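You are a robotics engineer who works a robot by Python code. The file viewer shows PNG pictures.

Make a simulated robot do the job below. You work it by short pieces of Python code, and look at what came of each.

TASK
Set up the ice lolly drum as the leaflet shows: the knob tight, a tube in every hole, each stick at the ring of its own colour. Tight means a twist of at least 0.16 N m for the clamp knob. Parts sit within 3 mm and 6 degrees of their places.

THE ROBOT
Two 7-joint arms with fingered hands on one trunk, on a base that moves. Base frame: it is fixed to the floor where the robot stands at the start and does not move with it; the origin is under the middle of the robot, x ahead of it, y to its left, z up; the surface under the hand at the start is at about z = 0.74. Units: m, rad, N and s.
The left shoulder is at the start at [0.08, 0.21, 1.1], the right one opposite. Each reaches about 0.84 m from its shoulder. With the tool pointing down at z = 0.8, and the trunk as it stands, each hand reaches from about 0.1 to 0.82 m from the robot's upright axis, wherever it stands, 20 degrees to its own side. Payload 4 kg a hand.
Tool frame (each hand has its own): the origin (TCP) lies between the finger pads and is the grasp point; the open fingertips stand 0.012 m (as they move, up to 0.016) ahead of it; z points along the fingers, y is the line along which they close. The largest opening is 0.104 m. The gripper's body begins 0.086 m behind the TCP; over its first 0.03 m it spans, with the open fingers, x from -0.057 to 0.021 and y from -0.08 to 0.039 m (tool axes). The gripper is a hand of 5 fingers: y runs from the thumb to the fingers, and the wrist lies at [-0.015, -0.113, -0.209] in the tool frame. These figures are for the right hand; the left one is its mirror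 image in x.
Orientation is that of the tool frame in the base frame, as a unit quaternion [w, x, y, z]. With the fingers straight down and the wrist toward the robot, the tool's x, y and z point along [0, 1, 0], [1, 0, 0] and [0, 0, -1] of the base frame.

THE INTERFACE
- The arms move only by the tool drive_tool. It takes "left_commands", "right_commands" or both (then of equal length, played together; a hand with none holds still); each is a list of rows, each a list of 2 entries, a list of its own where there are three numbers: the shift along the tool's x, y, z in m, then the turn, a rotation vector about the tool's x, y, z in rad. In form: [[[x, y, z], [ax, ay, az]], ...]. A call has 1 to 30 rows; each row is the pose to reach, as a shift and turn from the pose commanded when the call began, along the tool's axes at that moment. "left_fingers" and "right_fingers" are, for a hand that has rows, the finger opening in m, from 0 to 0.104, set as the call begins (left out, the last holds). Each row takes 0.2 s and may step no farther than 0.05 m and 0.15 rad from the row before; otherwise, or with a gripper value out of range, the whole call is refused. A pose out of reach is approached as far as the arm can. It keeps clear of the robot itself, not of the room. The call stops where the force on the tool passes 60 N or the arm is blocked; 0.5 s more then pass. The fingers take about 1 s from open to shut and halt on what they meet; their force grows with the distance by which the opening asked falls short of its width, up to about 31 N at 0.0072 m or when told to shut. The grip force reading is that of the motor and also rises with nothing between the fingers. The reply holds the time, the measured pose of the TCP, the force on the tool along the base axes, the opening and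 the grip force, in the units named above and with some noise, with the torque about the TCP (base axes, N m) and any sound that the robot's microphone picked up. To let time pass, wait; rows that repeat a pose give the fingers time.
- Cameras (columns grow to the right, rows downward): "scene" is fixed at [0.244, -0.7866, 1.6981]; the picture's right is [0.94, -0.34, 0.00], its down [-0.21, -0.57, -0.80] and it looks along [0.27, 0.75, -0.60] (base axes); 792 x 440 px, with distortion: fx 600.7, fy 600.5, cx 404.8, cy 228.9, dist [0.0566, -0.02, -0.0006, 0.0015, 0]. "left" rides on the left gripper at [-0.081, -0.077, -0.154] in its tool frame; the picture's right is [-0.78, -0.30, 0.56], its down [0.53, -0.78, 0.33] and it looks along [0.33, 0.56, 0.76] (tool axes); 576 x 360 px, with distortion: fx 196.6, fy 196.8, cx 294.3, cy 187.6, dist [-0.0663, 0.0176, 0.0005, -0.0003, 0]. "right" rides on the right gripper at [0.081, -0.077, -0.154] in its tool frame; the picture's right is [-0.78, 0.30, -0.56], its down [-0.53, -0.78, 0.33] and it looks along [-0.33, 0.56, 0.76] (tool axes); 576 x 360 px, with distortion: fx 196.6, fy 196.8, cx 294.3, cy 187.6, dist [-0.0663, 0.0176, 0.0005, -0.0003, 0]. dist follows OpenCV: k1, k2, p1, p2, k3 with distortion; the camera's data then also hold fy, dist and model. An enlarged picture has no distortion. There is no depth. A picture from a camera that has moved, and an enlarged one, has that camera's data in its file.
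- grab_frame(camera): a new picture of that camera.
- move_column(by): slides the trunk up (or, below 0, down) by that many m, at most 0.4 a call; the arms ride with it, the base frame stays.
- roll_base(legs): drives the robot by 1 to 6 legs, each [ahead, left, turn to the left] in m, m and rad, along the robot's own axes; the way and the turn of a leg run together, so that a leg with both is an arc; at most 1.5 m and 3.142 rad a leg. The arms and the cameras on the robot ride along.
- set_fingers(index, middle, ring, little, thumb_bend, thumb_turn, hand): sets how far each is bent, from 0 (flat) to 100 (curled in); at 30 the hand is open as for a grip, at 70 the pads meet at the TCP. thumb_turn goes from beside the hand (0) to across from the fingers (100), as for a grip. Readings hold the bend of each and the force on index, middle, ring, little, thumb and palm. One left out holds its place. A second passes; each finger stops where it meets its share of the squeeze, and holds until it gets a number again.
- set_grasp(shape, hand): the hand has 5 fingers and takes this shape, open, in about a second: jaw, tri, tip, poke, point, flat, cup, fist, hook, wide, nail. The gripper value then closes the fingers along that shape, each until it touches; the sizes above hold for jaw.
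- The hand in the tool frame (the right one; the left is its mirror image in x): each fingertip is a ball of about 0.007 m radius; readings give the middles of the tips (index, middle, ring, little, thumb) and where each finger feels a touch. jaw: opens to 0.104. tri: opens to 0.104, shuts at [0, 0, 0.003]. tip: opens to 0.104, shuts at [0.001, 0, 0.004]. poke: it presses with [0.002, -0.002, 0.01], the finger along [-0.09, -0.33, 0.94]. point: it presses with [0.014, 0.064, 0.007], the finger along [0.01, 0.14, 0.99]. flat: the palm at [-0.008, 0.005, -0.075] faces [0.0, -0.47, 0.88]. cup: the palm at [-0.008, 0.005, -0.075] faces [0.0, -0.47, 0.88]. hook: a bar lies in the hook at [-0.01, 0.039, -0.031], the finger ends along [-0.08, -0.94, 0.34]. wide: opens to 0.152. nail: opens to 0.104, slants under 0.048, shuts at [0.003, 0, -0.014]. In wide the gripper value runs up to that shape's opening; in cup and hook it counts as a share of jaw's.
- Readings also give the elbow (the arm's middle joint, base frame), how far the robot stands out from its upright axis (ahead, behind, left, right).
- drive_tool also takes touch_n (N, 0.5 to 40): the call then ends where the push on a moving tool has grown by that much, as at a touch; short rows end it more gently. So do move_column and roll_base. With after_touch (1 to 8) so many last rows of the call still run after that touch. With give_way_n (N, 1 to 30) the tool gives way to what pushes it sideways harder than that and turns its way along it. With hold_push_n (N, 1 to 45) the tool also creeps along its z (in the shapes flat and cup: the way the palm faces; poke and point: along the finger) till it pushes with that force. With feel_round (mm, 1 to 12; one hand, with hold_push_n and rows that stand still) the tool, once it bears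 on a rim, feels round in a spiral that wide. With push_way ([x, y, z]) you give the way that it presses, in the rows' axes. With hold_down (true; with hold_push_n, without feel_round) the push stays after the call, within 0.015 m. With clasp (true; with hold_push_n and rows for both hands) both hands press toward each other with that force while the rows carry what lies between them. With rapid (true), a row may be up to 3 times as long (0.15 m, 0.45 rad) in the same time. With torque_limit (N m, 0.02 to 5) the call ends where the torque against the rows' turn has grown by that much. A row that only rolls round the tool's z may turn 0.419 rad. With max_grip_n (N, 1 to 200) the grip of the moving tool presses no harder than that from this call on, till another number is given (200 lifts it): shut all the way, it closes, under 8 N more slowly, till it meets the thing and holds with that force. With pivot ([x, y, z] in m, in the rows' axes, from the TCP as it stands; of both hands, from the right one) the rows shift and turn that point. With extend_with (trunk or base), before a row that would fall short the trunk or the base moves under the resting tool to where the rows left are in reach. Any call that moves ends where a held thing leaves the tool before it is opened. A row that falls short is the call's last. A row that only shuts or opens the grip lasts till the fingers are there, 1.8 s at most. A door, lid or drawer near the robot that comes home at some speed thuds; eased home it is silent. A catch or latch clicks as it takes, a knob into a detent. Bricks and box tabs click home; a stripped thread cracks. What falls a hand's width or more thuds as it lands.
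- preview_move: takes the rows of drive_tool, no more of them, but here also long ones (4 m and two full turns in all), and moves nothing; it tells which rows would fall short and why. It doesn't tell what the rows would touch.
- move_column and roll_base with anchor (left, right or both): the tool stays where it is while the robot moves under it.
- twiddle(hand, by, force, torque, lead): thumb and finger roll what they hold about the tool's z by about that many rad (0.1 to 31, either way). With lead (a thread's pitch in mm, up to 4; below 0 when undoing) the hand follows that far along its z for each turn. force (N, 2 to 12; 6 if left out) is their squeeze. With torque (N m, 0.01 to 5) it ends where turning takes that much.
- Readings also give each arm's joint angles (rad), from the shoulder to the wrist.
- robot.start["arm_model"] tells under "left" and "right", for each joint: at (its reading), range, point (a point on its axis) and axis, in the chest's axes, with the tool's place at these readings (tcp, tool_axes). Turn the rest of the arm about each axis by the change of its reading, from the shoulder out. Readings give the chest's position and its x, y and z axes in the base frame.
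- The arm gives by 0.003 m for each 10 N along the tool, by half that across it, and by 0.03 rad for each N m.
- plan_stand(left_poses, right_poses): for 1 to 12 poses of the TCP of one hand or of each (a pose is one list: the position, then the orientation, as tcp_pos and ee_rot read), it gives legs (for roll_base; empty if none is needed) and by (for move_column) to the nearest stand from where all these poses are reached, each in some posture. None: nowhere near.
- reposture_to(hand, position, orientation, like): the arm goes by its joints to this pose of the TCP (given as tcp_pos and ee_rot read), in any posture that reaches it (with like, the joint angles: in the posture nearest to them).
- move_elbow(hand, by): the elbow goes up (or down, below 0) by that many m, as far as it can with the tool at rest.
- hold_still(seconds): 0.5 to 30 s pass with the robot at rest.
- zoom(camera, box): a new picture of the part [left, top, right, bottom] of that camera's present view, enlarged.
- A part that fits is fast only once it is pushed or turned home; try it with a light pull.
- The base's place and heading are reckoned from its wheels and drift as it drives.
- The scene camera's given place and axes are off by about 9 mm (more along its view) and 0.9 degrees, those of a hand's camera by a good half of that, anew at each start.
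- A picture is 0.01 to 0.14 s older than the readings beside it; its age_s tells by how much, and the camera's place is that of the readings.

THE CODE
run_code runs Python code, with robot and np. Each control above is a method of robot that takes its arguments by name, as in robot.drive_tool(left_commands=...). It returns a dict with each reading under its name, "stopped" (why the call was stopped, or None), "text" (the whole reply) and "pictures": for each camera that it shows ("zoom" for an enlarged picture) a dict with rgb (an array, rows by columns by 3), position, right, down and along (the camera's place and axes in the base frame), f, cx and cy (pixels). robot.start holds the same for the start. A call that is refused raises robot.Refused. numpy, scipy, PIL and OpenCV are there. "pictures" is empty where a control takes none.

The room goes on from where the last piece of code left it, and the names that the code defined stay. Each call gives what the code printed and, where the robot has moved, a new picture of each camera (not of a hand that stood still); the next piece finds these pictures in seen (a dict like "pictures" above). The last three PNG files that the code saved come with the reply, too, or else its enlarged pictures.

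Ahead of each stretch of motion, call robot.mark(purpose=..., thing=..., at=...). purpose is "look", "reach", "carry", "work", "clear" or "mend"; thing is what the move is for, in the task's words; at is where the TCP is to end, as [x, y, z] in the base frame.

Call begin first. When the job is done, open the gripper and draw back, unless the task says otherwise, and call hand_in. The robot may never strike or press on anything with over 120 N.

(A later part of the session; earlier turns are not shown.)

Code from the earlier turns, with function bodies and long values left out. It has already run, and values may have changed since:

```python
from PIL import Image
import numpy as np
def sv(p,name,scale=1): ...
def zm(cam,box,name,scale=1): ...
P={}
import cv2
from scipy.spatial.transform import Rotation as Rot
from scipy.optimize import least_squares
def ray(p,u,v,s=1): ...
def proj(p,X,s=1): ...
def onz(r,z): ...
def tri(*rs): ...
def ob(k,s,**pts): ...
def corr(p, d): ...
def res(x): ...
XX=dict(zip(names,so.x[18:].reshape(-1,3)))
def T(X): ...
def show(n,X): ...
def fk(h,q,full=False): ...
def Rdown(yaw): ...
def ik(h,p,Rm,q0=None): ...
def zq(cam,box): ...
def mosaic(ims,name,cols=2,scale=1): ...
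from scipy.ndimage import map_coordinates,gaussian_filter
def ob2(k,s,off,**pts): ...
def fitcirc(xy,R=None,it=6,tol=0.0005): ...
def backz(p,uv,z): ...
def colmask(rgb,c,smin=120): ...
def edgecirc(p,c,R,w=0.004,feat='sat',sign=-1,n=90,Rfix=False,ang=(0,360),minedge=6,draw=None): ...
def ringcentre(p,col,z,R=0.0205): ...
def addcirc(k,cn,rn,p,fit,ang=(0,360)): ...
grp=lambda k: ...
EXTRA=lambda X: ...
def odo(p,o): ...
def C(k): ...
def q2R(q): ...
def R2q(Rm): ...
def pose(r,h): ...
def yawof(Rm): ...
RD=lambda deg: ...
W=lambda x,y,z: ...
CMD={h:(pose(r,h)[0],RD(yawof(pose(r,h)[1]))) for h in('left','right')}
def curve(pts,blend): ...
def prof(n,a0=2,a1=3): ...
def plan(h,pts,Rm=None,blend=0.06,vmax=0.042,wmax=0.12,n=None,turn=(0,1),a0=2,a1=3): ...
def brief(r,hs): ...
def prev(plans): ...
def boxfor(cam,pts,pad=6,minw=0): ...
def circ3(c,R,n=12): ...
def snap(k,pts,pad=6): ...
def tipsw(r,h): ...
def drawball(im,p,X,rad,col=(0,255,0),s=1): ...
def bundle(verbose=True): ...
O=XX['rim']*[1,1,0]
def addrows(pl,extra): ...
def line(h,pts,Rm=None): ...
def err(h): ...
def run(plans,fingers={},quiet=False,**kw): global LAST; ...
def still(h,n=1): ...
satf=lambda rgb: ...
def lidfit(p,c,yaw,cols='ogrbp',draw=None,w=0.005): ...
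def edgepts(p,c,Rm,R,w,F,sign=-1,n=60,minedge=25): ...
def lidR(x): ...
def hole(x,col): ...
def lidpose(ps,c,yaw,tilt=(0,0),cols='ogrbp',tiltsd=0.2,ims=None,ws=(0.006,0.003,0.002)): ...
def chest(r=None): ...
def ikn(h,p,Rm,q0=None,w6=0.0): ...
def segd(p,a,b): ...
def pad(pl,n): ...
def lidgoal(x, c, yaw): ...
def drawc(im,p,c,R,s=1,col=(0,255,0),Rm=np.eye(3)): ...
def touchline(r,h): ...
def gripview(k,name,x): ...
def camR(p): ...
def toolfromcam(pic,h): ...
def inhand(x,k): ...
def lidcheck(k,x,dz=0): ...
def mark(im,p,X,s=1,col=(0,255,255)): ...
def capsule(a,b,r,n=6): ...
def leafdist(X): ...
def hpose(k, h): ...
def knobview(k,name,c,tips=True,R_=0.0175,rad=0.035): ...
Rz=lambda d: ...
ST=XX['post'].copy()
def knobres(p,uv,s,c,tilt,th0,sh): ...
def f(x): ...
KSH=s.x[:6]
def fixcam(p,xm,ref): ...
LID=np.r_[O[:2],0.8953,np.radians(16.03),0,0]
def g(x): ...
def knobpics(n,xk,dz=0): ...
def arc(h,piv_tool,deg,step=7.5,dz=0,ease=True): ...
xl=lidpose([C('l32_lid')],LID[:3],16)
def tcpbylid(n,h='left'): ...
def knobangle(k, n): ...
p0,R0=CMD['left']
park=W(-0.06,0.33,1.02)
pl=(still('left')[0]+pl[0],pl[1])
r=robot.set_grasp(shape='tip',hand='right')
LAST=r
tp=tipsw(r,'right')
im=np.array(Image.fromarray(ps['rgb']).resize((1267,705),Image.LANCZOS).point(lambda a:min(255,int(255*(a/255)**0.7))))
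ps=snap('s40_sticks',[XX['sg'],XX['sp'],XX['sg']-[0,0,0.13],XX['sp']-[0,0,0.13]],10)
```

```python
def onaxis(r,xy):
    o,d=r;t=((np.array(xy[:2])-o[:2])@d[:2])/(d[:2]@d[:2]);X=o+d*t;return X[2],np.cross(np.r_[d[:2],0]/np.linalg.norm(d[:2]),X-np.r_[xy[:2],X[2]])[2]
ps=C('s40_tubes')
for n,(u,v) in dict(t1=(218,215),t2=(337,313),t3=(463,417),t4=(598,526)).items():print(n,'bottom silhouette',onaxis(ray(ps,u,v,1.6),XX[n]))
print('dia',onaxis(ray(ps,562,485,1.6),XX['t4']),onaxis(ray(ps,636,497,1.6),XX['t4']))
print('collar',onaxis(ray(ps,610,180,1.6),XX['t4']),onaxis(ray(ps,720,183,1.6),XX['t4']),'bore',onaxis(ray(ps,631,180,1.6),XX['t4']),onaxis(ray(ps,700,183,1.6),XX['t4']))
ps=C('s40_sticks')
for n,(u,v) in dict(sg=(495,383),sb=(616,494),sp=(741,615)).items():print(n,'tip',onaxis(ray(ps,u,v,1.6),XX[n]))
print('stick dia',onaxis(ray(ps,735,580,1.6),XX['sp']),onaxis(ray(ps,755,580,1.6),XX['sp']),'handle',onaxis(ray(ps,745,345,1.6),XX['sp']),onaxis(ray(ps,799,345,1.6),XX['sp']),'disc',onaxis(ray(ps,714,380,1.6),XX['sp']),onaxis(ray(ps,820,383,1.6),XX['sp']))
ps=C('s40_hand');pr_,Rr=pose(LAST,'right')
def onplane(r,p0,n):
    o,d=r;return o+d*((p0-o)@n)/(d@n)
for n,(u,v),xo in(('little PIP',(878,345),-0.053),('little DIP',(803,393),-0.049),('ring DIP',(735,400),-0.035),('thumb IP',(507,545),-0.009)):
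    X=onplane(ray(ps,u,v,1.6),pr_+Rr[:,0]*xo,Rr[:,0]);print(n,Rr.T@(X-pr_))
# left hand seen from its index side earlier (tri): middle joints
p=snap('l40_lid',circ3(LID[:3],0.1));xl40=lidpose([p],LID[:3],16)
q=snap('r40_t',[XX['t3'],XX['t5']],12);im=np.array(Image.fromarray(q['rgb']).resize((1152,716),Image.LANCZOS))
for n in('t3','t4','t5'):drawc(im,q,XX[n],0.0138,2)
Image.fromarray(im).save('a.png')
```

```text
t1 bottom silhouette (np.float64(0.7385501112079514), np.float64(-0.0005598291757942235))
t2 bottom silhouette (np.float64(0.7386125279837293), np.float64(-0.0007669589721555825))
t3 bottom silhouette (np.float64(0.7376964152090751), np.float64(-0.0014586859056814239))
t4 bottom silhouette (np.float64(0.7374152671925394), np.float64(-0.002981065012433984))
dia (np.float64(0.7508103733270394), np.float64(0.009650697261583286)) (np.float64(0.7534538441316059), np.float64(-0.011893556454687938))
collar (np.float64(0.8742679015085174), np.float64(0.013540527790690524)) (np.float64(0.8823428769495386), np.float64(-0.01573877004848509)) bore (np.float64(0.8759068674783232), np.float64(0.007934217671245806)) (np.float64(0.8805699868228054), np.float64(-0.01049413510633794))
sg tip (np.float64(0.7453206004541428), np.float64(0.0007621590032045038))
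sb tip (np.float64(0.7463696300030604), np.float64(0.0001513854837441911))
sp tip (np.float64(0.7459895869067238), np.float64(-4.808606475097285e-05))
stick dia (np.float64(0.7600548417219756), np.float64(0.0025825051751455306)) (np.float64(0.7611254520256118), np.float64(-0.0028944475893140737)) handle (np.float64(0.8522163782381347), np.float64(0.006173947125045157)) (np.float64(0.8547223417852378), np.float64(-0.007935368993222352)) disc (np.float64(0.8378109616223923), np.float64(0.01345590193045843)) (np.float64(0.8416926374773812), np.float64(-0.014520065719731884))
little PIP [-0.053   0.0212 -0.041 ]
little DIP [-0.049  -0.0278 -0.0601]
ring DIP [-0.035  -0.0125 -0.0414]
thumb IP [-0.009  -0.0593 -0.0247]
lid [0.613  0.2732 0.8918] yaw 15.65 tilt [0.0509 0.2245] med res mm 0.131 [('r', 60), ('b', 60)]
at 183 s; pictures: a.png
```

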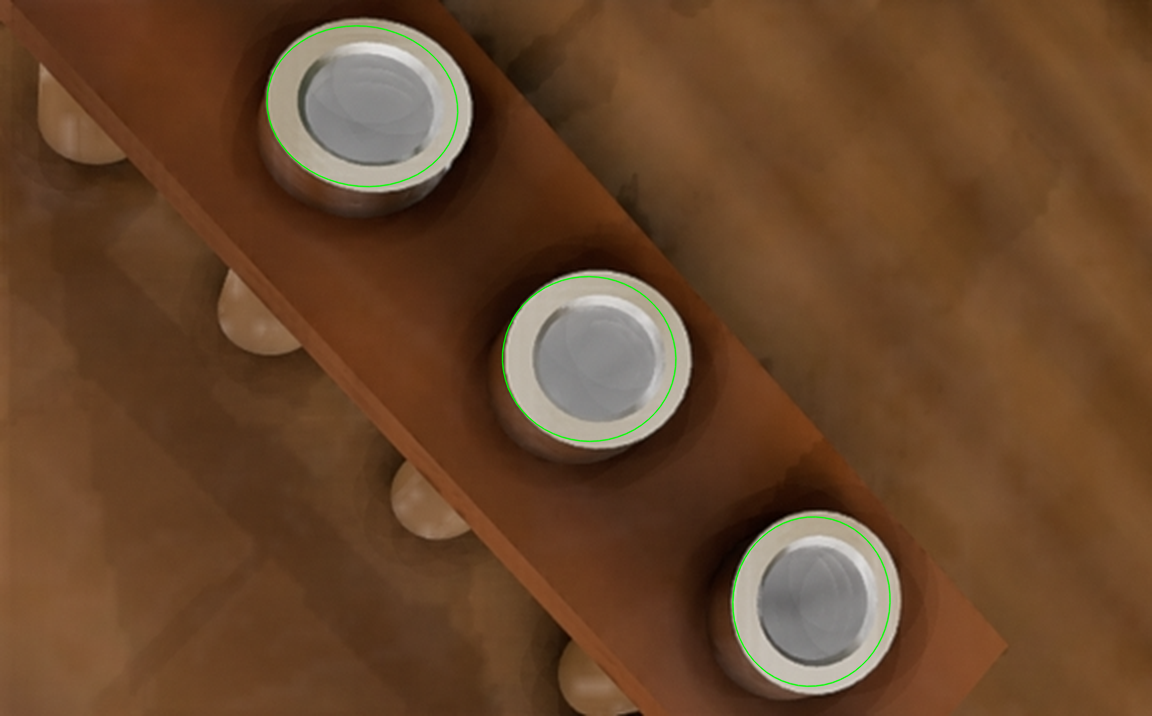

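```python
def ikz(h,p,Rm,dz):
    cp,cR=chest();q,e,er,mg=ik(h,cR.T@(p-cp-[0,0,dz]),cR.T@Rm,np.array(LAST[h+'_joint angles']));pts=fk(h,q,True)[2]
    return q,e,mg,T(cp+[0,0,dz]+cR@pts[3])
HOLE={c:hole(LID,c) for c in 'ogrbp'}
for dz in(0,0.1):
    print('dz',dz)
    for c,yw in(('o',15),('g',0),('r',-35),('r',0),('r',45),('b',0),('b',45),('p',-5)):
        for z in(1.06,0.907):
            q,e,mg,el=ikz('right',np.r_[HOLE[c][:2],z],RD(16+yw),dz);print(' ',c,yw,z,'e %.3f'%e,'mg %.2f j%d'%(mg.min(),mg.argmin()+1),np.round(q,2),'elbow',el)
    for n in('t5','t1','so','sg'):
        q,e,mg,el=ikz('right',XX[n]-[0,0,0.005],RD(26),dz);print(' ',n,'e %.3f'%e,'mg %.2f j%d'%(mg.min(),mg.argmin()+1),np.round(q,2),'elbow',el)
print(LAST['right_joint angles'],T(np.array(LAST['left_elbow'])))
```

```text
dz 0
  o 15 1.06 e 0.000 mg 0.62 j6 [-1.12  1.49  1.24  1.56 -1.09 -1.38 -0.64] elbow [-0.3042  0.0483  1.1704]
  o 15 0.907 e 0.000 mg 0.73 j6 [-1.11  0.94  1.19  1.54 -0.61 -1.28 -0.48] elbow [-0.3268 -0.007   1.0198]
  g 0 1.06 e 0.000 mg 0.52 j1 [-1.35  1.41  1.18  1.86 -1.24 -1.4  -0.43] elbow [-0.3696  0.0632  1.147 ]
  g 0 0.907 e 0.000 mg 0.51 j6 [-1.19  0.55  0.89  1.84 -0.55 -1.5   0.07] elbow [-0.3769 -0.0875  0.9394]
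  r -35 1.06 e 0.000 mg 0.33 j1 [-1.54  1.3   1.03  1.63 -1.67 -1.57  0.56] elbow [-0.423   0.0578  1.1105]
  r -35 0.907 e 0.000 mg 0.38 j6 [-1.48  0.73  0.93  1.62 -1.17 -1.63  0.86] elbow [-0.4156 -0.0358  0.9711]
  r 0 1.06 e 0.000 mg 0.35 j1 [-1.52  1.26  1.03  1.86 -1.26 -1.52 -0.17] elbow [-0.4179  0.0541  1.0994]
  r 0 0.907 e 0.000 mg 0.37 j6 [-1.13  0.43  0.48  1.84 -0.55 -1.63  0.42] elbow [-0.3791 -0.1272  0.9213]
  r 45 1.06 e 0.000 mg 0.44 j6 [-1.4   1.63  1.35  1.88 -1.08 -1.56 -1.23] elbow [-0.3837  0.0699  1.2141]
  r 45 0.907 e 0.000 mg 0.44 j1 [-1.43  1.33  1.73  1.87 -0.66 -1.33 -1.36] elbow [-0.3935  0.063   1.1326]
  b 0 1.06 e 0.000 mg 0.45 j1 [-1.42  1.29  1.    1.55 -1.26 -1.46  0.04] elbow [-0.3888  0.0562  1.1098]
  b 0 0.907 e 0.000 mg 0.51 j6 [-1.17  0.66  0.57  1.53 -0.69 -1.49  0.43] elbow [-0.3603 -0.0668  0.9548]
  b 45 1.06 e 0.000 mg 0.51 j6 [-1.33  1.54  1.3   1.6  -1.   -1.5  -0.99] elbow [-0.3636  0.067   1.188 ]
  b 45 0.907 e 0.000 mg 0.55 j6 [-1.26  0.85  1.09  1.58 -0.35 -1.45 -0.72] elbow [-0.3656 -0.0151  0.9964]
  p -5 1.06 e 0.000 mg 0.61 j6 [-1.2   1.36  1.01  1.33 -1.26 -1.4   0.09] elbow [-0.3258  0.0481  1.1275]
  p -5 0.907 e 0.000 mg 0.72 j6 [-1.14  0.89  0.88  1.31 -0.88 -1.29  0.31] elbow [-0.3352 -0.0173  1.0041]
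  t5 e 0.000 mg 0.68 j6 [ 0.03  1.12  1.22  1.   -0.41 -1.33 -1.19] elbow [-0.1494 -0.2188  1.0649]
  t1 e 0.000 mg 0.77 j6 [-0.61  1.02  1.29  1.34 -0.49 -1.23 -0.85] elbow [-0.2214 -0.0681  1.0394]
  so e 0.000 mg 0.44 j6 [-0.12  1.24  1.75  1.65 -0.59 -1.57 -1.81] elbow [-0.136  -0.1757  1.1087]
  sg e 0.000 mg 0.50 j6 [-1.01  0.28  1.26  2.    0.02 -1.51 -0.49] elbow [-0.3919 -0.1529  0.9119]
dz 0.1
  o 15 1.06 e 0.000 mg 0.72 j6 [-1.14  1.2   1.31  1.58 -0.83 -1.28 -0.61] elbow [-0.3183  0.0318  1.1884]
  o 15 0.907 e 0.000 mg 0.86 j1 [-1.    0.6   0.96  1.39 -0.34 -1.11 -0.24] elbow [-0.3449 -0.086   1.0471]
  g 0 1.06 e 0.000 mg 0.49 j1 [-1.38  1.02  1.26  1.88 -0.9  -1.37 -0.29] elbow [-0.3859  0.0226  1.1395]
  g 0 0.907 e 0.000 mg 0.71 j6 [-0.7   0.21  0.24  1.68 -0.32 -1.3   0.44] elbow [-0.3864 -0.1967  1.0044]
  r -35 1.06 e 0.000 mg 0.32 j1 [-1.55  0.97  1.06  1.65 -1.39 -1.56  0.71] elbow [-0.428   0.0136  1.124 ]
  r -35 0.907 e 0.000 mg 0.26 j1 [-1.61  0.64  1.18  1.47 -1.15 -1.37  1.04] elbow [-0.4419 -0.0554  1.0573]
  r 0 1.06 e 0.000 mg 0.37 j6 [-1.39  0.7   0.84  1.88 -0.8  -1.63  0.15] elbow [-0.3973 -0.0456  1.0641]
  r 0 0.907 e 0.000 mg 0.62 j6 [-0.78  0.2   0.05  1.69 -0.43 -1.39  0.69] elbow [-0.3888 -0.1995  1.0039]
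  r 45 1.06 e 0.000 mg 0.45 j1 [-1.42  1.44  1.61  1.91 -0.81 -1.4  -1.33] elbow [-0.3906  0.0685  1.2642]
  r 45 0.907 e 0.000 mg 0.41 j1 [-1.46  1.05  1.86  1.71 -0.37 -1.19 -1.35] elbow [-0.4051  0.0356  1.1588]
  b 0 1.06 e 0.000 mg 0.52 j6 [-1.33  0.88  0.83  1.57 -0.9  -1.49  0.24] elbow [-0.3765 -0.0087  1.1008]
  b 0 0.907 e 0.000 mg 0.68 j6 [-0.89  0.44  0.16  1.38 -0.5  -1.33  0.72] elbow [-0.3492 -0.14    1.0226]
  b 45 1.06 e 0.000 mg 0.51 j1 [-1.35  1.28  1.41  1.62 -0.74 -1.39 -1.01] elbow [-0.3735  0.0554  1.2132]
  b 45 0.907 e 0.000 mg 0.57 j1 [-1.3   0.68  1.19  1.43 -0.21 -1.19 -0.73] elbow [-0.3854 -0.0482  1.0633]
  p -5 1.06 e 0.000 mg 0.67 j1 [-1.2   1.08  1.01  1.35 -1.05 -1.3   0.19] elbow [-0.3371  0.0191  1.1513]
  p -5 0.907 e 0.000 mg 0.83 j6 [-0.93  0.64  0.51  1.16 -0.64 -1.18  0.59] elbow [-0.3264 -0.091   1.0503]
  t5 e 0.000 mg 0.75 j4 [ 0.16  0.9   0.97  0.79 -0.13 -1.12 -1.14] elbow [-0.1893 -0.2494  1.1065]
  t1 e 0.000 mg 0.96 j6 [-0.46  0.68  0.94  1.16 -0.16 -1.05 -0.64] elbow [-0.2641 -0.1346  1.0605]
  so e 0.000 mg 0.54 j6 [-0.12  0.59  1.35  1.45  0.06 -1.47 -1.4 ] elbow [-0.2566 -0.1899  1.0504]
  sg e 0.000 mg 0.63 j3 [-1.22  0.7   1.94  1.78 -0.08 -1.16 -1.09] elbow [-0.3659 -0.0361  1.0766]
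[0.063, 1.473, 1.353, 0.998, -0.733, -1.574, -1.349] [-0.342   0.4507  1.0662]
at 183 s; pictures: none, as the robot has not moved
```

```python
CMD['right']=(pose(LAST,'right')[0],RD(yawof(pose(LAST,'right')[1])))
CMD['right']=(CMD['right'][0],pose(LAST,'right')[1])
q=C('r40_t')
for n in('t3','t4','t5'):print(n,edgecirc(q,XX[n],0.0148,w=0.002,feat='val',sign=-1,n=60,minedge=20),XX[n])
def crossimg(p,s=2,g=0.75):return np.array(Image.fromarray(p['rgb']).resize((int(p['rgb'].shape[1]*s),int(p['rgb'].shape[0]*s)),Image.LANCZOS).point(lambda a:min(255,int(255*(a/255)**g))))
def tipsdraw(im,p,k,s=2):
    pc,Rc=toolfromcam(P[k],'right');tp=pc+np.array(LAST['right_fingertips'])@Rc.T
    for i in(0,4):drawball(im,p,tp[i],0.007,s=s,col=(255,255,0))
NP=[41]
def newk(cam,what):NP[0]+=1;return '%s%d_%s'%(cam,NP[0],what)
def seecollar(c,name='a.png'):
    k=newk('r','collar');p=snap(k,circ3(c,0.032));pc,Rc=toolfromcam(P[k],'right');pr_=pose(LAST,'right')[0]
    c=np.array(c,float);c[2]+=(pc[2]-pr_[2])/2   # share the two height readings
    f=edgecirc(p,c,0.0148,w=0.003,feat='val',sign=-1,n=60,minedge=20);f=edgecirc(p,f[0],0.0148,w=0.0015,feat='val',sign=-1,n=60,minedge=20)
    im=crossimg(p);drawc(im,p,f[0],f[1],2);tipsdraw(im,p,k);Image.fromarray(im).save(name)
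    print('collar',f,'cam tcp',pc,'read',pr_,'rel',f[0]-pc);return f[0]-pc
tg=XX['t5']+[0,0,0.03]
robot.mark(purpose='reach',thing='tube',at=[float(a) for a in XX['t5']])
r=run({'right':plan('right',[tg],RD(31),vmax=0.025)},{'right':0.046});touchline(r,'right')
rel=seecollar(XX['t5'])
```

```text
t3 (array([ 0.8194, -0.0085,  0.8798]), np.float64(0.014953058307720781), np.float64(1.0)) [ 0.8183 -0.0083  0.8798]
t4 (array([ 0.8345, -0.061 ,  0.8798]), np.float64(0.014957595886229283), np.float64(1.0)) [ 0.8332 -0.0603  0.8798]
t5 (array([ 0.8496, -0.1135,  0.8798]), np.float64(0.01492635937472476), np.float64(1.0)) [ 0.8489 -0.113   0.8798]
t 185.2 stopped None
right [ 0.8496 -0.1123  0.9094] yaw 31.18 z [ 0.0017 -0.001  -1.    ] err [ 0.0007  0.0007 -0.0004] F [0.6, 0.0, -0.2] M [-0.01, 0.06, 0.01] w 0.0432 g 0.1 ff [0.0, 0.0, 0.1, 0.0, 0.0, 0.0]
  > right joints allow a turn about the tool's z of: [2.269, -0.873]
right_bend: [52.0, 93.0, 95.0, 96.0, 53.0, 100.0]
right_fingertips: [[-0.0001, 0.0311, 0.0044], [-0.0092, -0.004, -0.047], [-0.0252, -0.0071, -0.0551], [-0.0352, -0.0079, -0.0619], [0.0008, -0.031, 0.0033]]
collar (array([ 0.851 , -0.1139,  0.8795]), np.float64(0.014976601072127324), np.float64(0.9833333333333333)) cam tcp [ 0.8487 -0.113   0.9089] read [ 0.8496 -0.1123  0.9094] rel [ 0.0023 -0.001  -0.0294]
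at 185 s; pictures: scene, right, a.png
```

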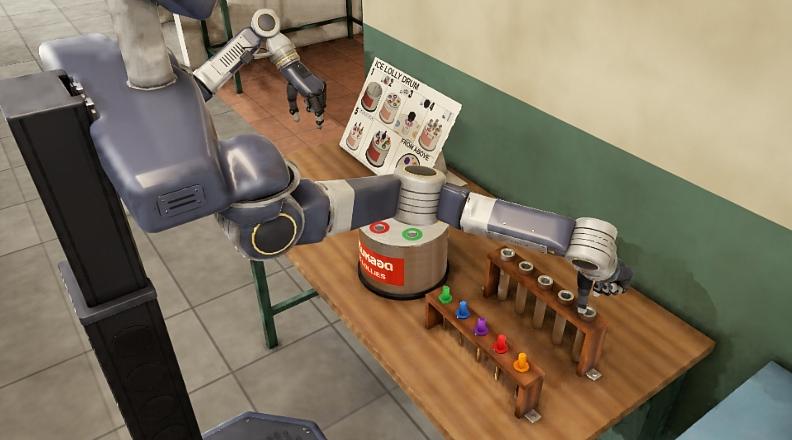

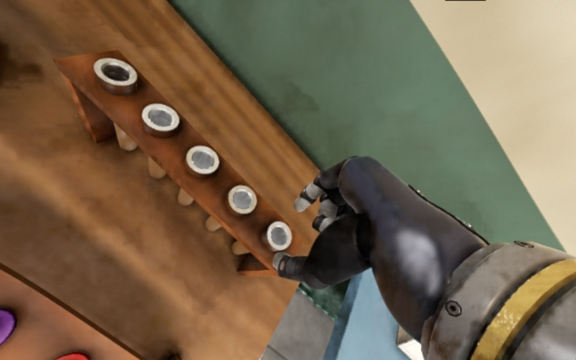

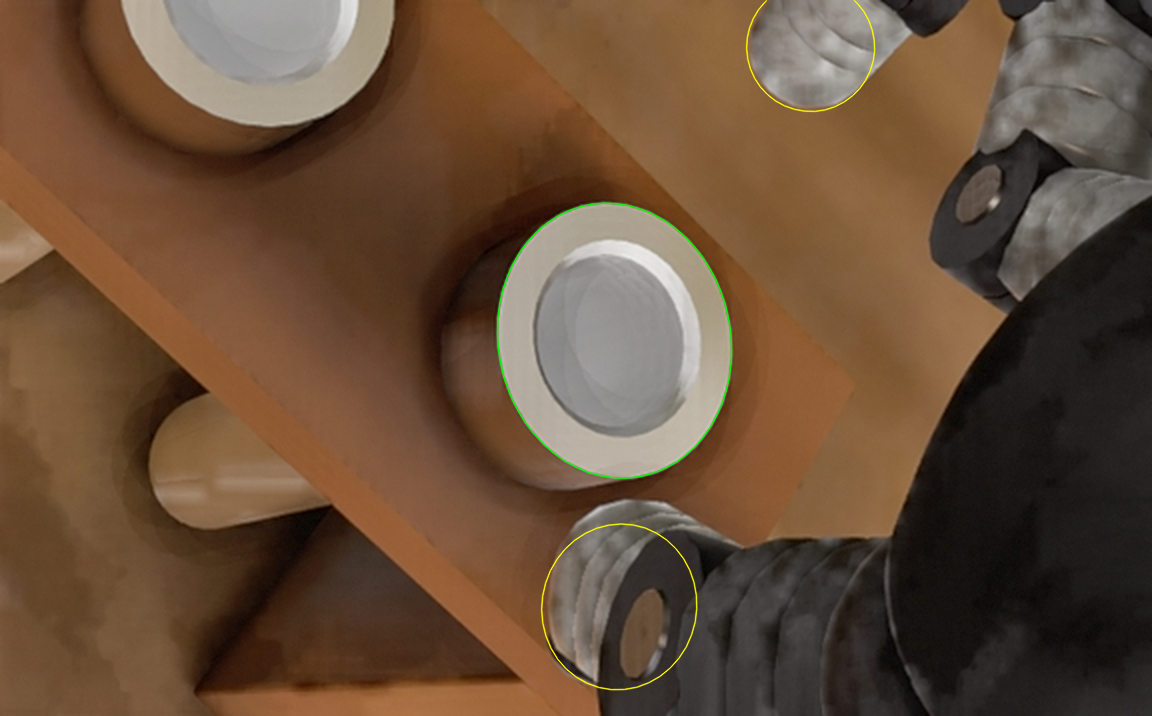

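```python
def gripcheck(c,name='a.png',R_=0.015):
    k=newk('r','grip');p=snap(k,circ3(c,0.032));im=crossimg(p);pc,Rc=toolfromcam(P[k],'right')
    f=edgecirc(p,c,R_,w=0.003,feat='val',sign=-1,n=60,minedge=20)
    if f is not None:drawc(im,p,f[0],f[1],2);print('top',f,'in hand',Rc.T@(f[0]-pc))
    tipsdraw(im,p,k);Image.fromarray(im).save(name)
p0=CMD['right'][0];tg=p0+rel+[0,0,-0.002]
r=run({'right':plan('right',[np.r_[tg[:2],tg[2]+0.012],tg],blend=0.01,vmax=0.012,a0=1,a1=2)})
r=run({'right':still('right')},{'right':0.0},max_grip_n=6);touchline(r,'right')
gripcheck(XX['t5'])
```

```text
t 186.5 stopped None
right [ 0.8502 -0.1163  0.8787] yaw 31.18 z [ 0.0017 -0.001  -1.    ] err [-0.001  -0.0024  0.0003] F [-0.4, -0.1, 0.6] M [-0.02, 0.03, 0.0] w 0.0432 g 0.1 ff [0.0, 0.0, 0.0, 0.0, 0.1, 0.1]
  > right joints allow a turn about the tool's z of: [2.269, -0.698]
t 187.8 stopped None
right [ 0.8509 -0.1142  0.8784] yaw 31.18 z [ 0.0017 -0.001  -1.    ] err [-0.0003 -0.0003 -0.    ] F [-0.6, -0.8, 0.7] M [-0.04, -0.05, -0.02] w 0.0259 g 5.8 ff [4.7, 0.1, 0.0, 0.0, 5.8, 0.0]
  > right joints allow a turn about the tool's z of: [2.269, -0.698]
right_bend: [59.0, 95.0, 97.0, 98.0, 61.0, 100.0]
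right_fingertips: [[-0.0009, 0.0201, 0.0039], [-0.0094, -0.004, -0.0494], [-0.0255, -0.0067, -0.0585], [-0.0357, -0.0073, -0.0643], [-0.0007, -0.0199, 0.0026]]
right_touch: [[0.0013, 0.0147, 0.0047], -, -, -, [-0.0001, -0.0137, 0.0031]]
top (array([ 0.8502, -0.1146,  0.8798]), np.float64(0.013490085336302967), np.float64(0.36666666666666664)) in hand [ 0.0019 -0.0011 -0.0024]
at 188 s; pictures: scene, right, a.png
```

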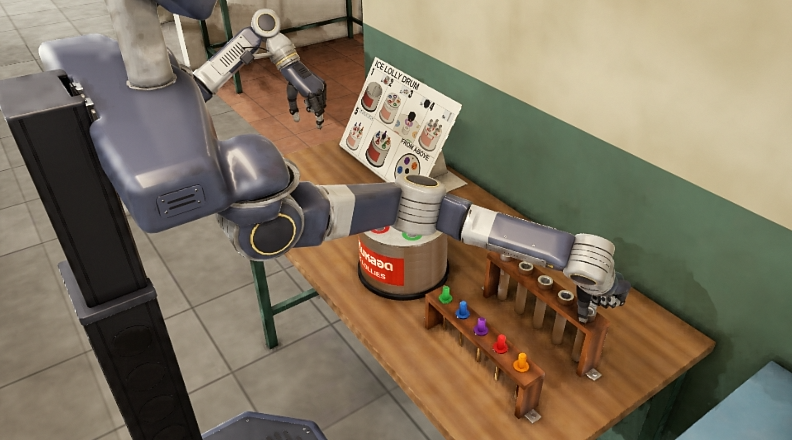

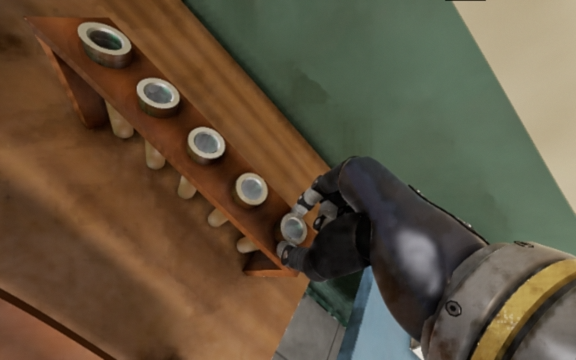

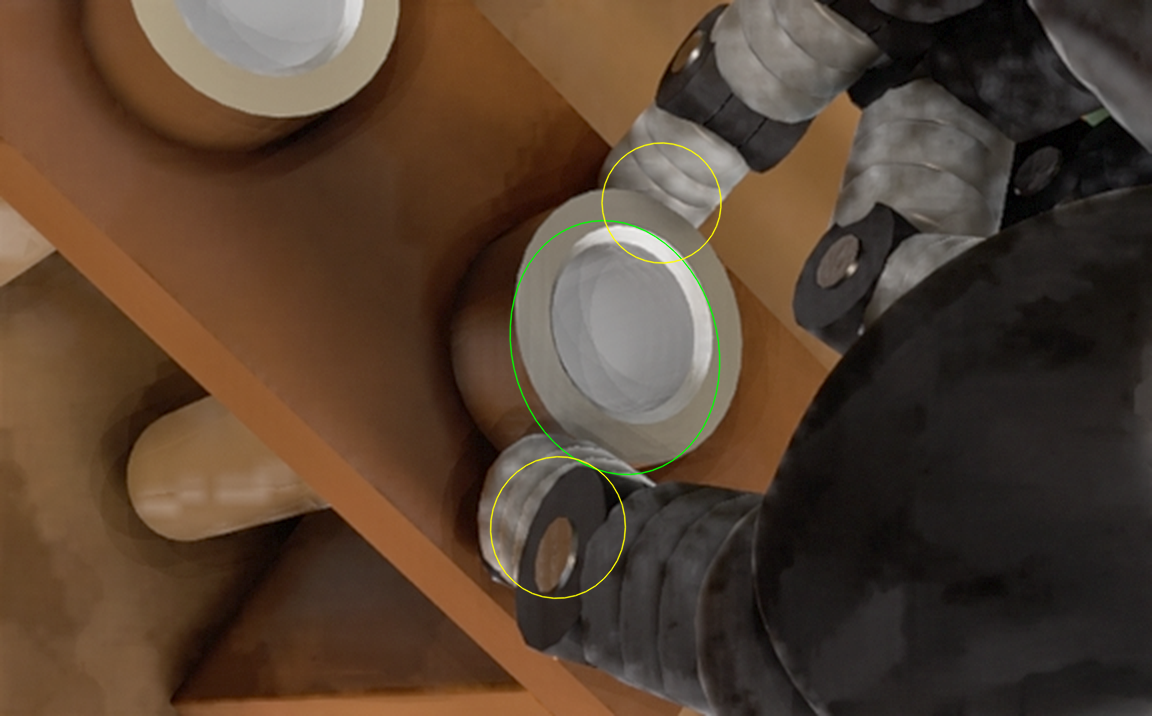

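```python
p0=CMD['right'][0]
robot.mark(purpose='carry',thing='tube',at=[float(HOLE['o'][0]),float(HOLE['o'][1]),1.04])
pl=plan('right',[np.r_[p0[:2],1.035]],vmax=0.024,a0=3,a1=2);prev({'right':pl})
r=run({'right':pl});touchline(r,'right')
pr_=pose(r,'right')[0]
k=newk('r','tube');p=snap(k,[pr_+[0,0,0.012],pr_-[0,0,0.14]],22);im=crossimg(p);tipsdraw(im,p,k);Image.fromarray(im).save('a.png');KT=k
k=newk('s','tube');ps=snap(k,[pr_+[0,0,0.02],pr_-[0,0,0.16]],8);sv(ps,'b.png',1.6);KS=k
```

```text
every row is in reach
right fingertips at the last pose, as now bent (base frame): [[0.868, -0.104, 1.031], [0.852, -0.125, 1.085], [0.858, -0.14, 1.093], [0.863, -0.15, 1.099], [0.834, -0.125, 1.032]]
t 190.3 stopped None
right [ 0.8502 -0.1153  1.0353] yaw 31.18 z [ 0.0017 -0.001  -1.    ] err [-0.001  -0.0014  0.0003] F [0.1, -0.3, -0.7] M [-0.05, 0.04, 0.01] w 0.0264 g 6.5 ff [5.5, 0.0, 0.0, 0.1, 5.5, 0.0]
  > right joints allow a turn about the tool's z of: [2.269, -0.873]
right_bend: [60.0, 100.0, 100.0, 100.0, 61.0, 100.0]
right_fingertips: [[0.0008, 0.0195, 0.0039], [-0.0079, -0.0025, -0.0593], [-0.025, -0.0046, -0.0648], [-0.0372, -0.0053, -0.071], [-0.0007, -0.0199, 0.0026]]
right_touch: [[0.001, 0.0151, 0.0033], -, -, -, [-0.0007, -0.0146, 0.0024]]
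at 190 s; pictures: scene, right, a.png, b.png
```

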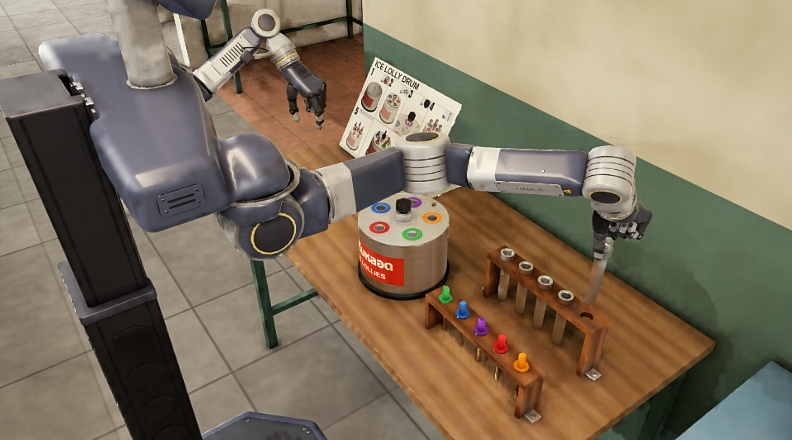

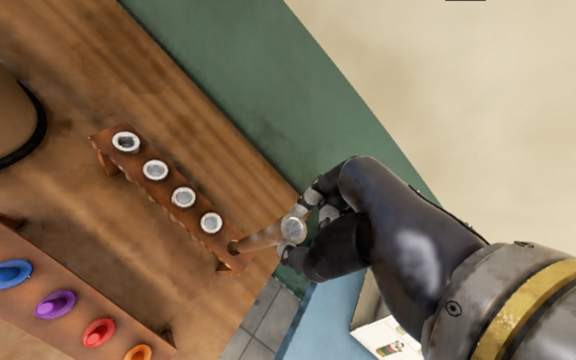

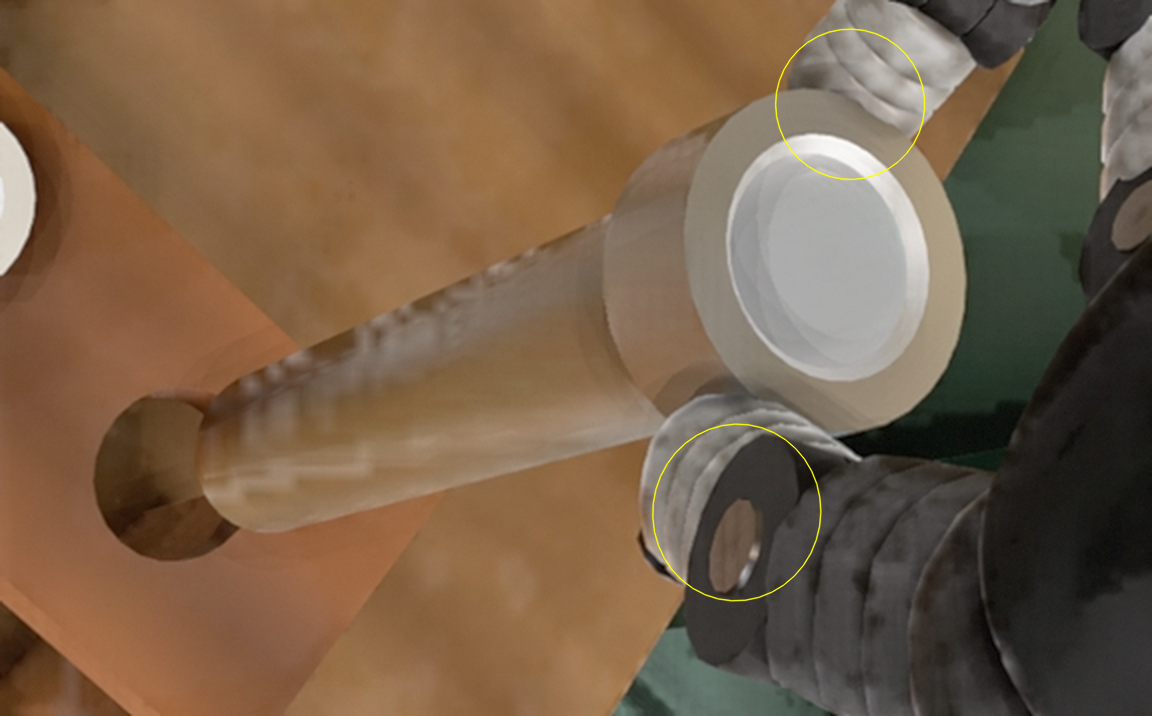

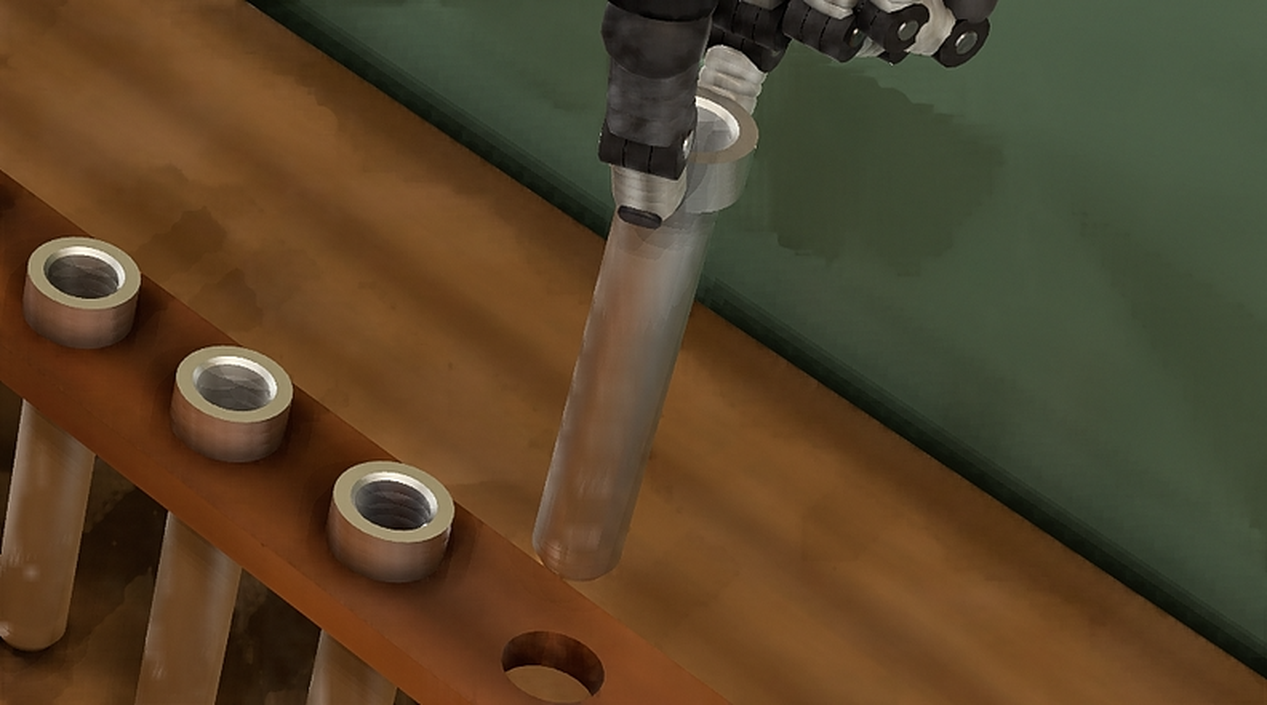

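```python
def axR(t):return Rot.from_rotvec([t[0],t[1],0]).as_matrix()
def revres(p,uv,s,c,tilt,zs,Rs):
    Rm=axR(tilt);out=[]
    for u,v in uv:
        o,d=ray(p,u,v,s);o=Rm.T@(o-c);d=Rm.T@d
        X=o+d*((zs-o[2])/d[2])[:,None];out.append((np.hypot(X[:,0],X[:,1])-Rs).min())
    return np.array(out)
def tubeprof(L,R_,fil):
    a=np.linspace(0,np.pi/2,25);z1=-np.linspace(0.0143,L-fil,300)
    return np.r_[z1,-(L-fil)-fil*np.sin(a)],np.r_[np.full(300,R_),R_-fil+fil*np.cos(a)]
ub=[(600,218),(500,262),(400,305),(300,350),(250,373),(222,392),(203,420),(196,455),(203,490),(225,518),(262,532),(300,527),(400,502),(500,476),(600,449)]
ut=[(686,220),(700,155),(740,108),(800,88),(945,178),(966,270),(950,355),(900,415),(705,335)]
us=[(612,215),(595,305),(565,420),(533,540),(540,560),(560,574),(585,580),(608,574),(622,555),(650,455),(690,315),(716,215)]
pR,pS=C(KT),C(KS)
def f(x):
    zs,Rs=tubeprof(*x[5:8])
    return np.r_[revres(pR,ub,2,x[:3],x[3:5],zs,Rs),revres(pR,ut,2,x[:3],x[3:5],np.array([0.]),0.015),revres(pS,us,1.6,x[:3]+x[8:11],x[3:5],zs,Rs),x[8:11]*0.15]/0.0002
s=least_squares(f,np.r_[pr_+[0,0,0.002],0,0,0.136,0.01,0.006,0,0,0],x_scale=0.001,loss='soft_l1');print(s.x,np.degrees(s.x[3:5]),np.sqrt(np.mean(s.fun**2)))
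print(np.sqrt(np.diag(np.linalg.inv(s.jac.T@s.jac))))
pc,Rc=toolfromcam(P[KT],'right');xt=s.x[:5];TL,TR,TF=s.x[5:8]
print('top in hand',Rc.T@(xt[:3]-pc),'tip in hand',Rc.T@(xt[:3]-axR(xt[3:])[:,2]*TL-pc))
f_=edgecirc(pR,[0.8505,-0.114,0.8655],0.011,w=0.004,feat='val',sign=1,n=40);print('rack hole',f_)
for c in 'gr':print(c,edgecirc(C('l30_lid'),hole(xl*0+np.r_[0.6129,0.2751,0.8934,np.radians(16),0,0],c),0.0115,w=0.002,feat=satf,sign=1,n=40))
```

```text
[ 0.8515 -0.1138  1.0361 -0.0071  0.0245  0.1319  0.0106  0.0049 -0.001   0.0002 -0.0007] [-0.409   1.4063] 1.1967922558684678
[0.0005 0.0002 0.0007 0.0013 0.0028 0.0017 0.0001 0.0018 0.0008 0.0011 0.0014]
top in hand [ 0.001   0.0023 -0.0023] tip in hand [ 0.0023 -0.0014  0.1295]
rack hole (array([ 0.8501, -0.1143,  0.8655]), np.float64(0.012227300367777562), np.float64(0.625))
g (array([0.6106, 0.209 , 0.8934]), np.float64(0.01299510656085762), np.float64(1.0))
r (array([0.5495, 0.2568, 0.8934]), np.float64(0.013019101605254838), np.float64(1.0))
at 190 s; pictures: none, as the robot has not moved
```

```python
TL,TR,TF=0.132,0.0106,0.005
def toolpose_rel(k,h='right'):return toolfromcam(P[k],h)
def uprightgoal(top_in,ax_in,yaw,tipgoal,L):
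    # hand pose with the given yaw that holds the thing upright with its tip at tipgoal
    R0=RD(yaw);a=R0@ax_in;v=np.cross(a,[0,0,1.]);dR=Rot.from_rotvec(v/np.linalg.norm(v)*np.arcsin(np.linalg.norm(v))).as_matrix();Rm=dR@R0
    return np.array(tipgoal)-Rm@(top_in-ax_in*L),Rm
TIN=Rc.T@(xt[:3]-pc);TAX=Rc.T@axR(xt[3:])[:,2]
g,Rg=uprightgoal(TIN,TAX,31,HOLE['o']+[0,0,0.009],TL);print(g,Rg[:,2])
p0=CMD['right'][0]
pl=plan('right',[(p0+g)/2+[0,0,0.015],g],Rg,blend=0.2,vmax=0.036,a0=3,a1=5);print(len(pl[0]));prev({'right':pl})
r=run({'right':pl});touchline(r,'right');print(r['right_elbow'],r['right_joint angles'])
def hullpts(p,c,tilt,zs,Rs,s=1):
    a=np.linspace(0,2*np.pi,72,endpoint=False);Rm=axR(tilt)
    X=np.concatenate([c+np.stack([R_*np.cos(a),R_*np.sin(a),np.full(72,z)],1)@Rm.T for z,R_ in zip(zs,Rs)])
    return cv2.convexHull(proj(p,X,s).astype(np.float32))[:,0]
def drawbody(im,p,xt,prof_,s,col=(0,255,0)):
    zs,Rs=prof_;idx=np.r_[0,np.arange(len(zs)-26,len(zs),3),len(zs)-1]
    cv2.polylines(im,[np.round(hullpts(p,xt[:3],xt[3:5],zs[idx],Rs[idx],s)*8).astype(np.int32)],True,col,1,cv2.LINE_AA,3)
def lidfix(k,cols='ogrbp'):
    h={'r':'right','l':'left'}[k[0]];p=snap(k+'L',circ3(LID[:3],0.092));xm=lidpose([p],LID[:3],np.degrees(LID[3]),cols=cols,tiltsd=0.004);return xm
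def predict(k,tin,ax,xm=None):
    pc,Rc=toolfromcam(P[k],'right');c=pc+Rc@tin;a=Rc@ax
    if xm is not None:
        dR=Rz(np.degrees(LID[3]-xm[3]));c=LID[:3]+dR@(c-xm[:3]);a=dR@a;pc=LID[:3]+dR@(pc-xm[:3]);Rc=dR@Rc
    return np.r_[c,-a[1],a[0]],pc,Rc
k=newk('r','ins');xm=lidfix(k)
pr_=pose(r,'right')[0];p=fixcam(snap(k,[pr_+[0,0,0.012],pr_-[0,0,0.145]],20),xm,LID);xt,pc,Rc=predict(k,TIN,TAX,xm);print(xt,pc,pr_)
im=crossimg(p);drawbody(im,p,xt,tubeprof(TL,TR,TF),2);drawc(im,p,xt[:3],0.015,2,Rm=axR(xt[3:]));drawc(im,p,HOLE['o'],0.013,2,col=(0,255,255));Image.fromarray(im).save('a.png');KT=k;PT=p
k2=newk('l','ins');xml=lidfix(k2);pL=fixcam(snap(k2,[pr_,pr_-[0,0,0.15]],10),xml,LID);im=crossimg(pL);drawbody(im,pL,xt,tubeprof(TL,TR,TF),2);Image.fromarray(im).save('b.png')
```

```text
[0.673  0.2499 1.0339] [ 0.0287  0.0061 -0.9996]
16
every row is in reach
right fingertips at the last pose, as now bent (base frame): [[0.691, 0.261, 1.03], [0.674, 0.241, 1.093], [0.681, 0.225, 1.099], [0.687, 0.215, 1.105], [0.657, 0.239, 1.03]]
t 194.4 stopped None
right [0.6743 0.2491 1.0338] yaw 30.77 z [ 0.0243  0.0023 -0.9997] err [ 0.0013 -0.0008 -0.0001] F [0.0, 0.0, -0.4] M [0.02, 0.01, 0.02] w 0.0264 g 6.0 ff [5.5, 0.1, 0.1, 0.0, 5.5, 0.1]
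  > right joints allow a turn about the tool's z of: [2.094, -2.269]
right_bend: [60.0, 100.0, 100.0, 100.0, 61.0, 100.0]
right_fingertips: [[0.0008, 0.0195, 0.0039], [-0.0079, -0.0025, -0.0593], [-0.025, -0.0046, -0.0648], [-0.0372, -0.0053, -0.071], [-0.0007, -0.0199, 0.0026]]
right_touch: [[0.0014, 0.0161, 0.0037], -, -, -, [-0.0002, -0.0137, 0.0031]]
[0.3033, 0.2304, 1.1284] [-1.133, 1.337, 1.208, 1.625, -0.944, -1.391, -0.634]
lid [0.6121 0.2765 0.8943] yaw 15.80 tilt [0.0006 0.7521] med res mm 0.138 [('o', 48), ('g', 60), ('r', 60), ('b', 60), ('p', 60)]
[ 0.6744  0.2496  1.0359 -0.002   0.002 ] [0.673  0.2475 1.0335] [0.6743 0.2491 1.0338]
lid [0.6141 0.2737 0.892 ] yaw 15.79 tilt [0.0181 0.0027] med res mm 0.129 [('r', 60), ('b', 60)]
at 194 s; pictures: scene, right, a.png, b.png
```

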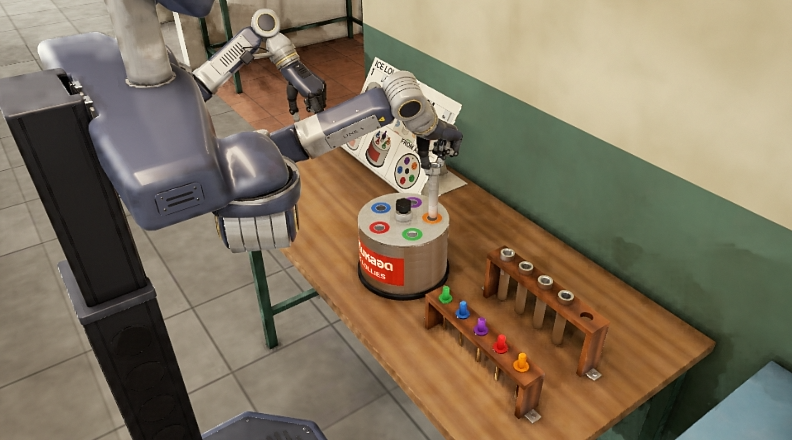

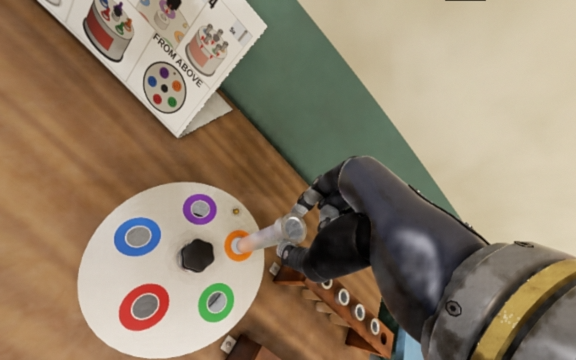

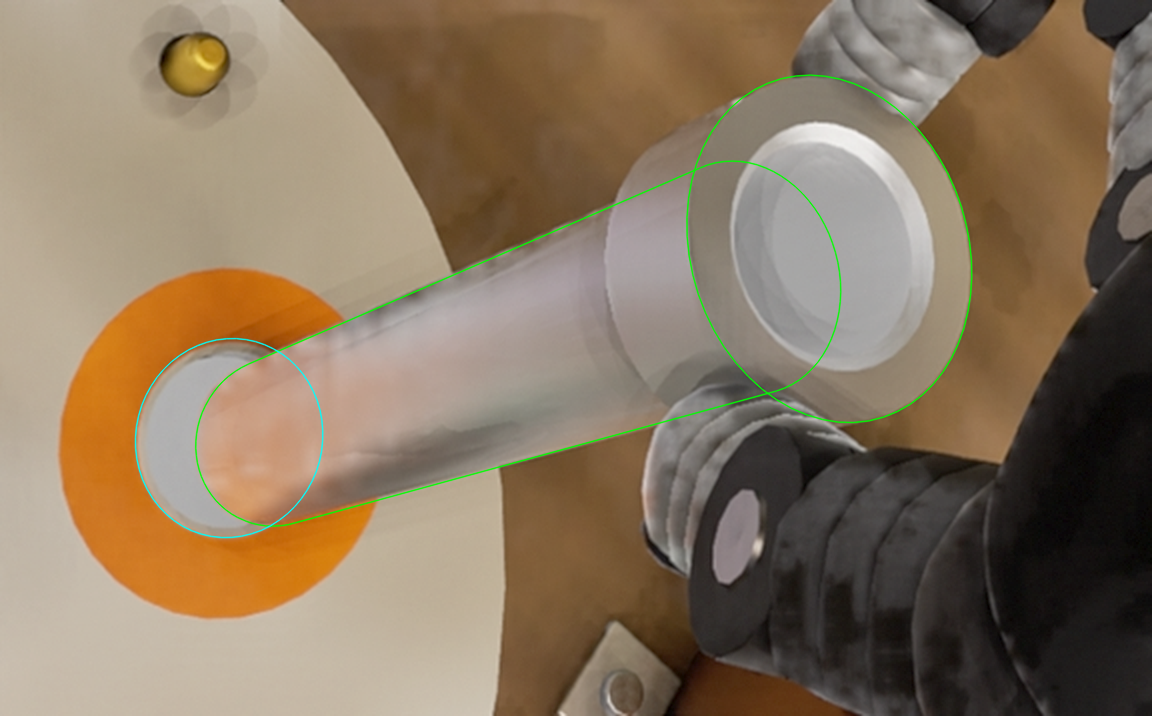

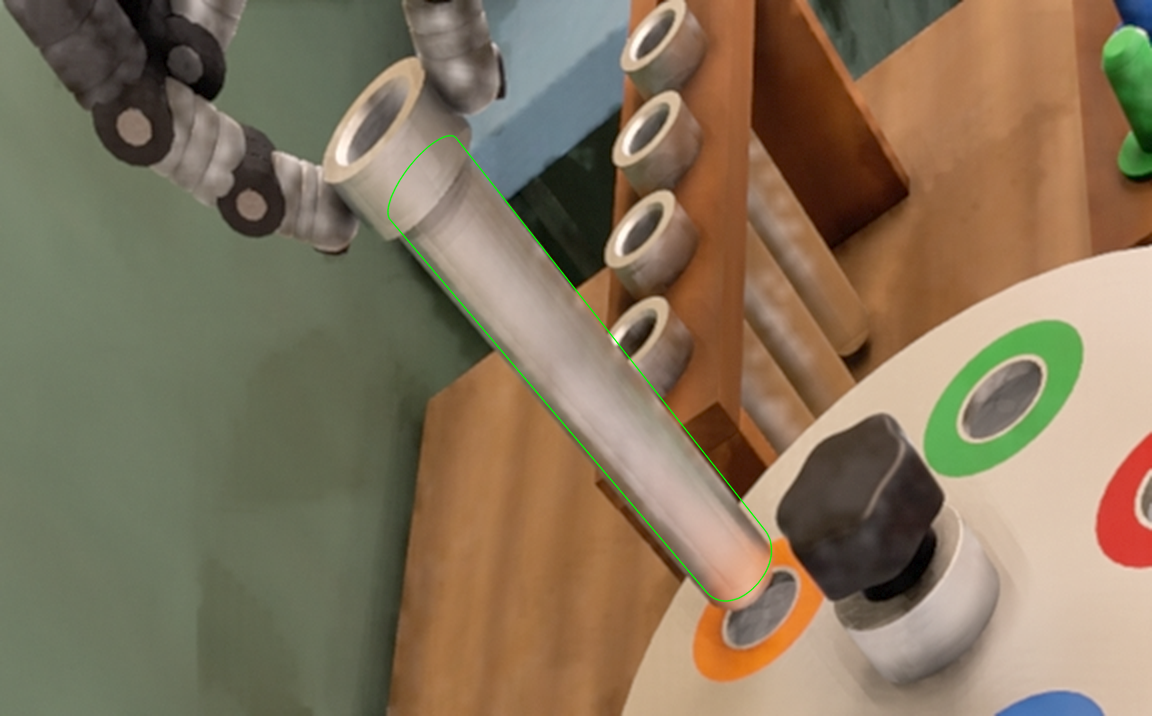

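```python
TL=0.1335
def lower(top,target_xy,ztop_goal,first=0.004,vmax=0.026):
    p0=CMD['right'][0];d=np.r_[np.array(target_xy[:2])-top[:2],0];dz=ztop_goal-top[2]
    pl=plan('right',[p0+d+[0,0,-first],p0+d+[0,0,dz]],blend=0.004,vmax=vmax,a0=4,a1=4)
    robot.mark(purpose='carry',thing=THING,at=[float(a) for a in pl[1][0]]);return pl
THING='tube'
pl=lower(xt[:3],HOLE['o'],LID[2]+0.0143+0.0003);print(len(pl[0]));prev({'right':pl})
r=run({'right':pl});touchline(r,'right')
def sceneview(name='b.png'):
    k=newk('s','drum');ps=snap(k,np.r_[circ3(LID[:3],0.1),[LID[:3]+[0,0,0.07]]],2);Image.fromarray(crossimg(ps,1.6,0.85)).save(name);return ps
def leftview(name='c.png',c=None,R_=0.09):
    k=newk('l','drum');p=snap(k,circ3((LID[:3]+[0,0,0.015]) if c is None else c,R_),2);Image.fromarray(crossimg(p,2,0.85)).save(name);return p
sceneview();leftview(c=HOLE['o']+[0,0,0.02],R_=0.05);
```

```text
8
every row is in reach
right fingertips at the last pose, as now bent (base frame): [[0.691, 0.263, 0.904], [0.674, 0.243, 0.967], [0.681, 0.227, 0.973], [0.687, 0.217, 0.979], [0.657, 0.242, 0.904]]
t 196.5 stopped None
right [0.6734 0.2517 0.9088] yaw 30.78 z [ 0.0308  0.0055 -0.9995] err [ 0.0003 -0.0005  0.0008] F [0.7, 0.1, -1.4] M [-0.02, 0.0, 0.05] w 0.0264 g 5.9 ff [5.4, 0.0, 0.1, 0.0, 5.4, 0.1]
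  > right joints allow a turn about the tool's z of: [2.443, -2.443]
right_bend: [60.0, 100.0, 100.0, 100.0, 61.0, 100.0]
right_fingertips: [[0.0008, 0.0195, 0.0039], [-0.0079, -0.0025, -0.0593], [-0.025, -0.0046, -0.0648], [-0.0372, -0.0053, -0.071], [-0.0007, -0.0199, 0.0026]]
right_touch: [[0.0007, 0.0161, 0.0037], -, -, -, [0.0, -0.0134, 0.0033]]
at 196 s; pictures: scene, right, b.png, c.png
```

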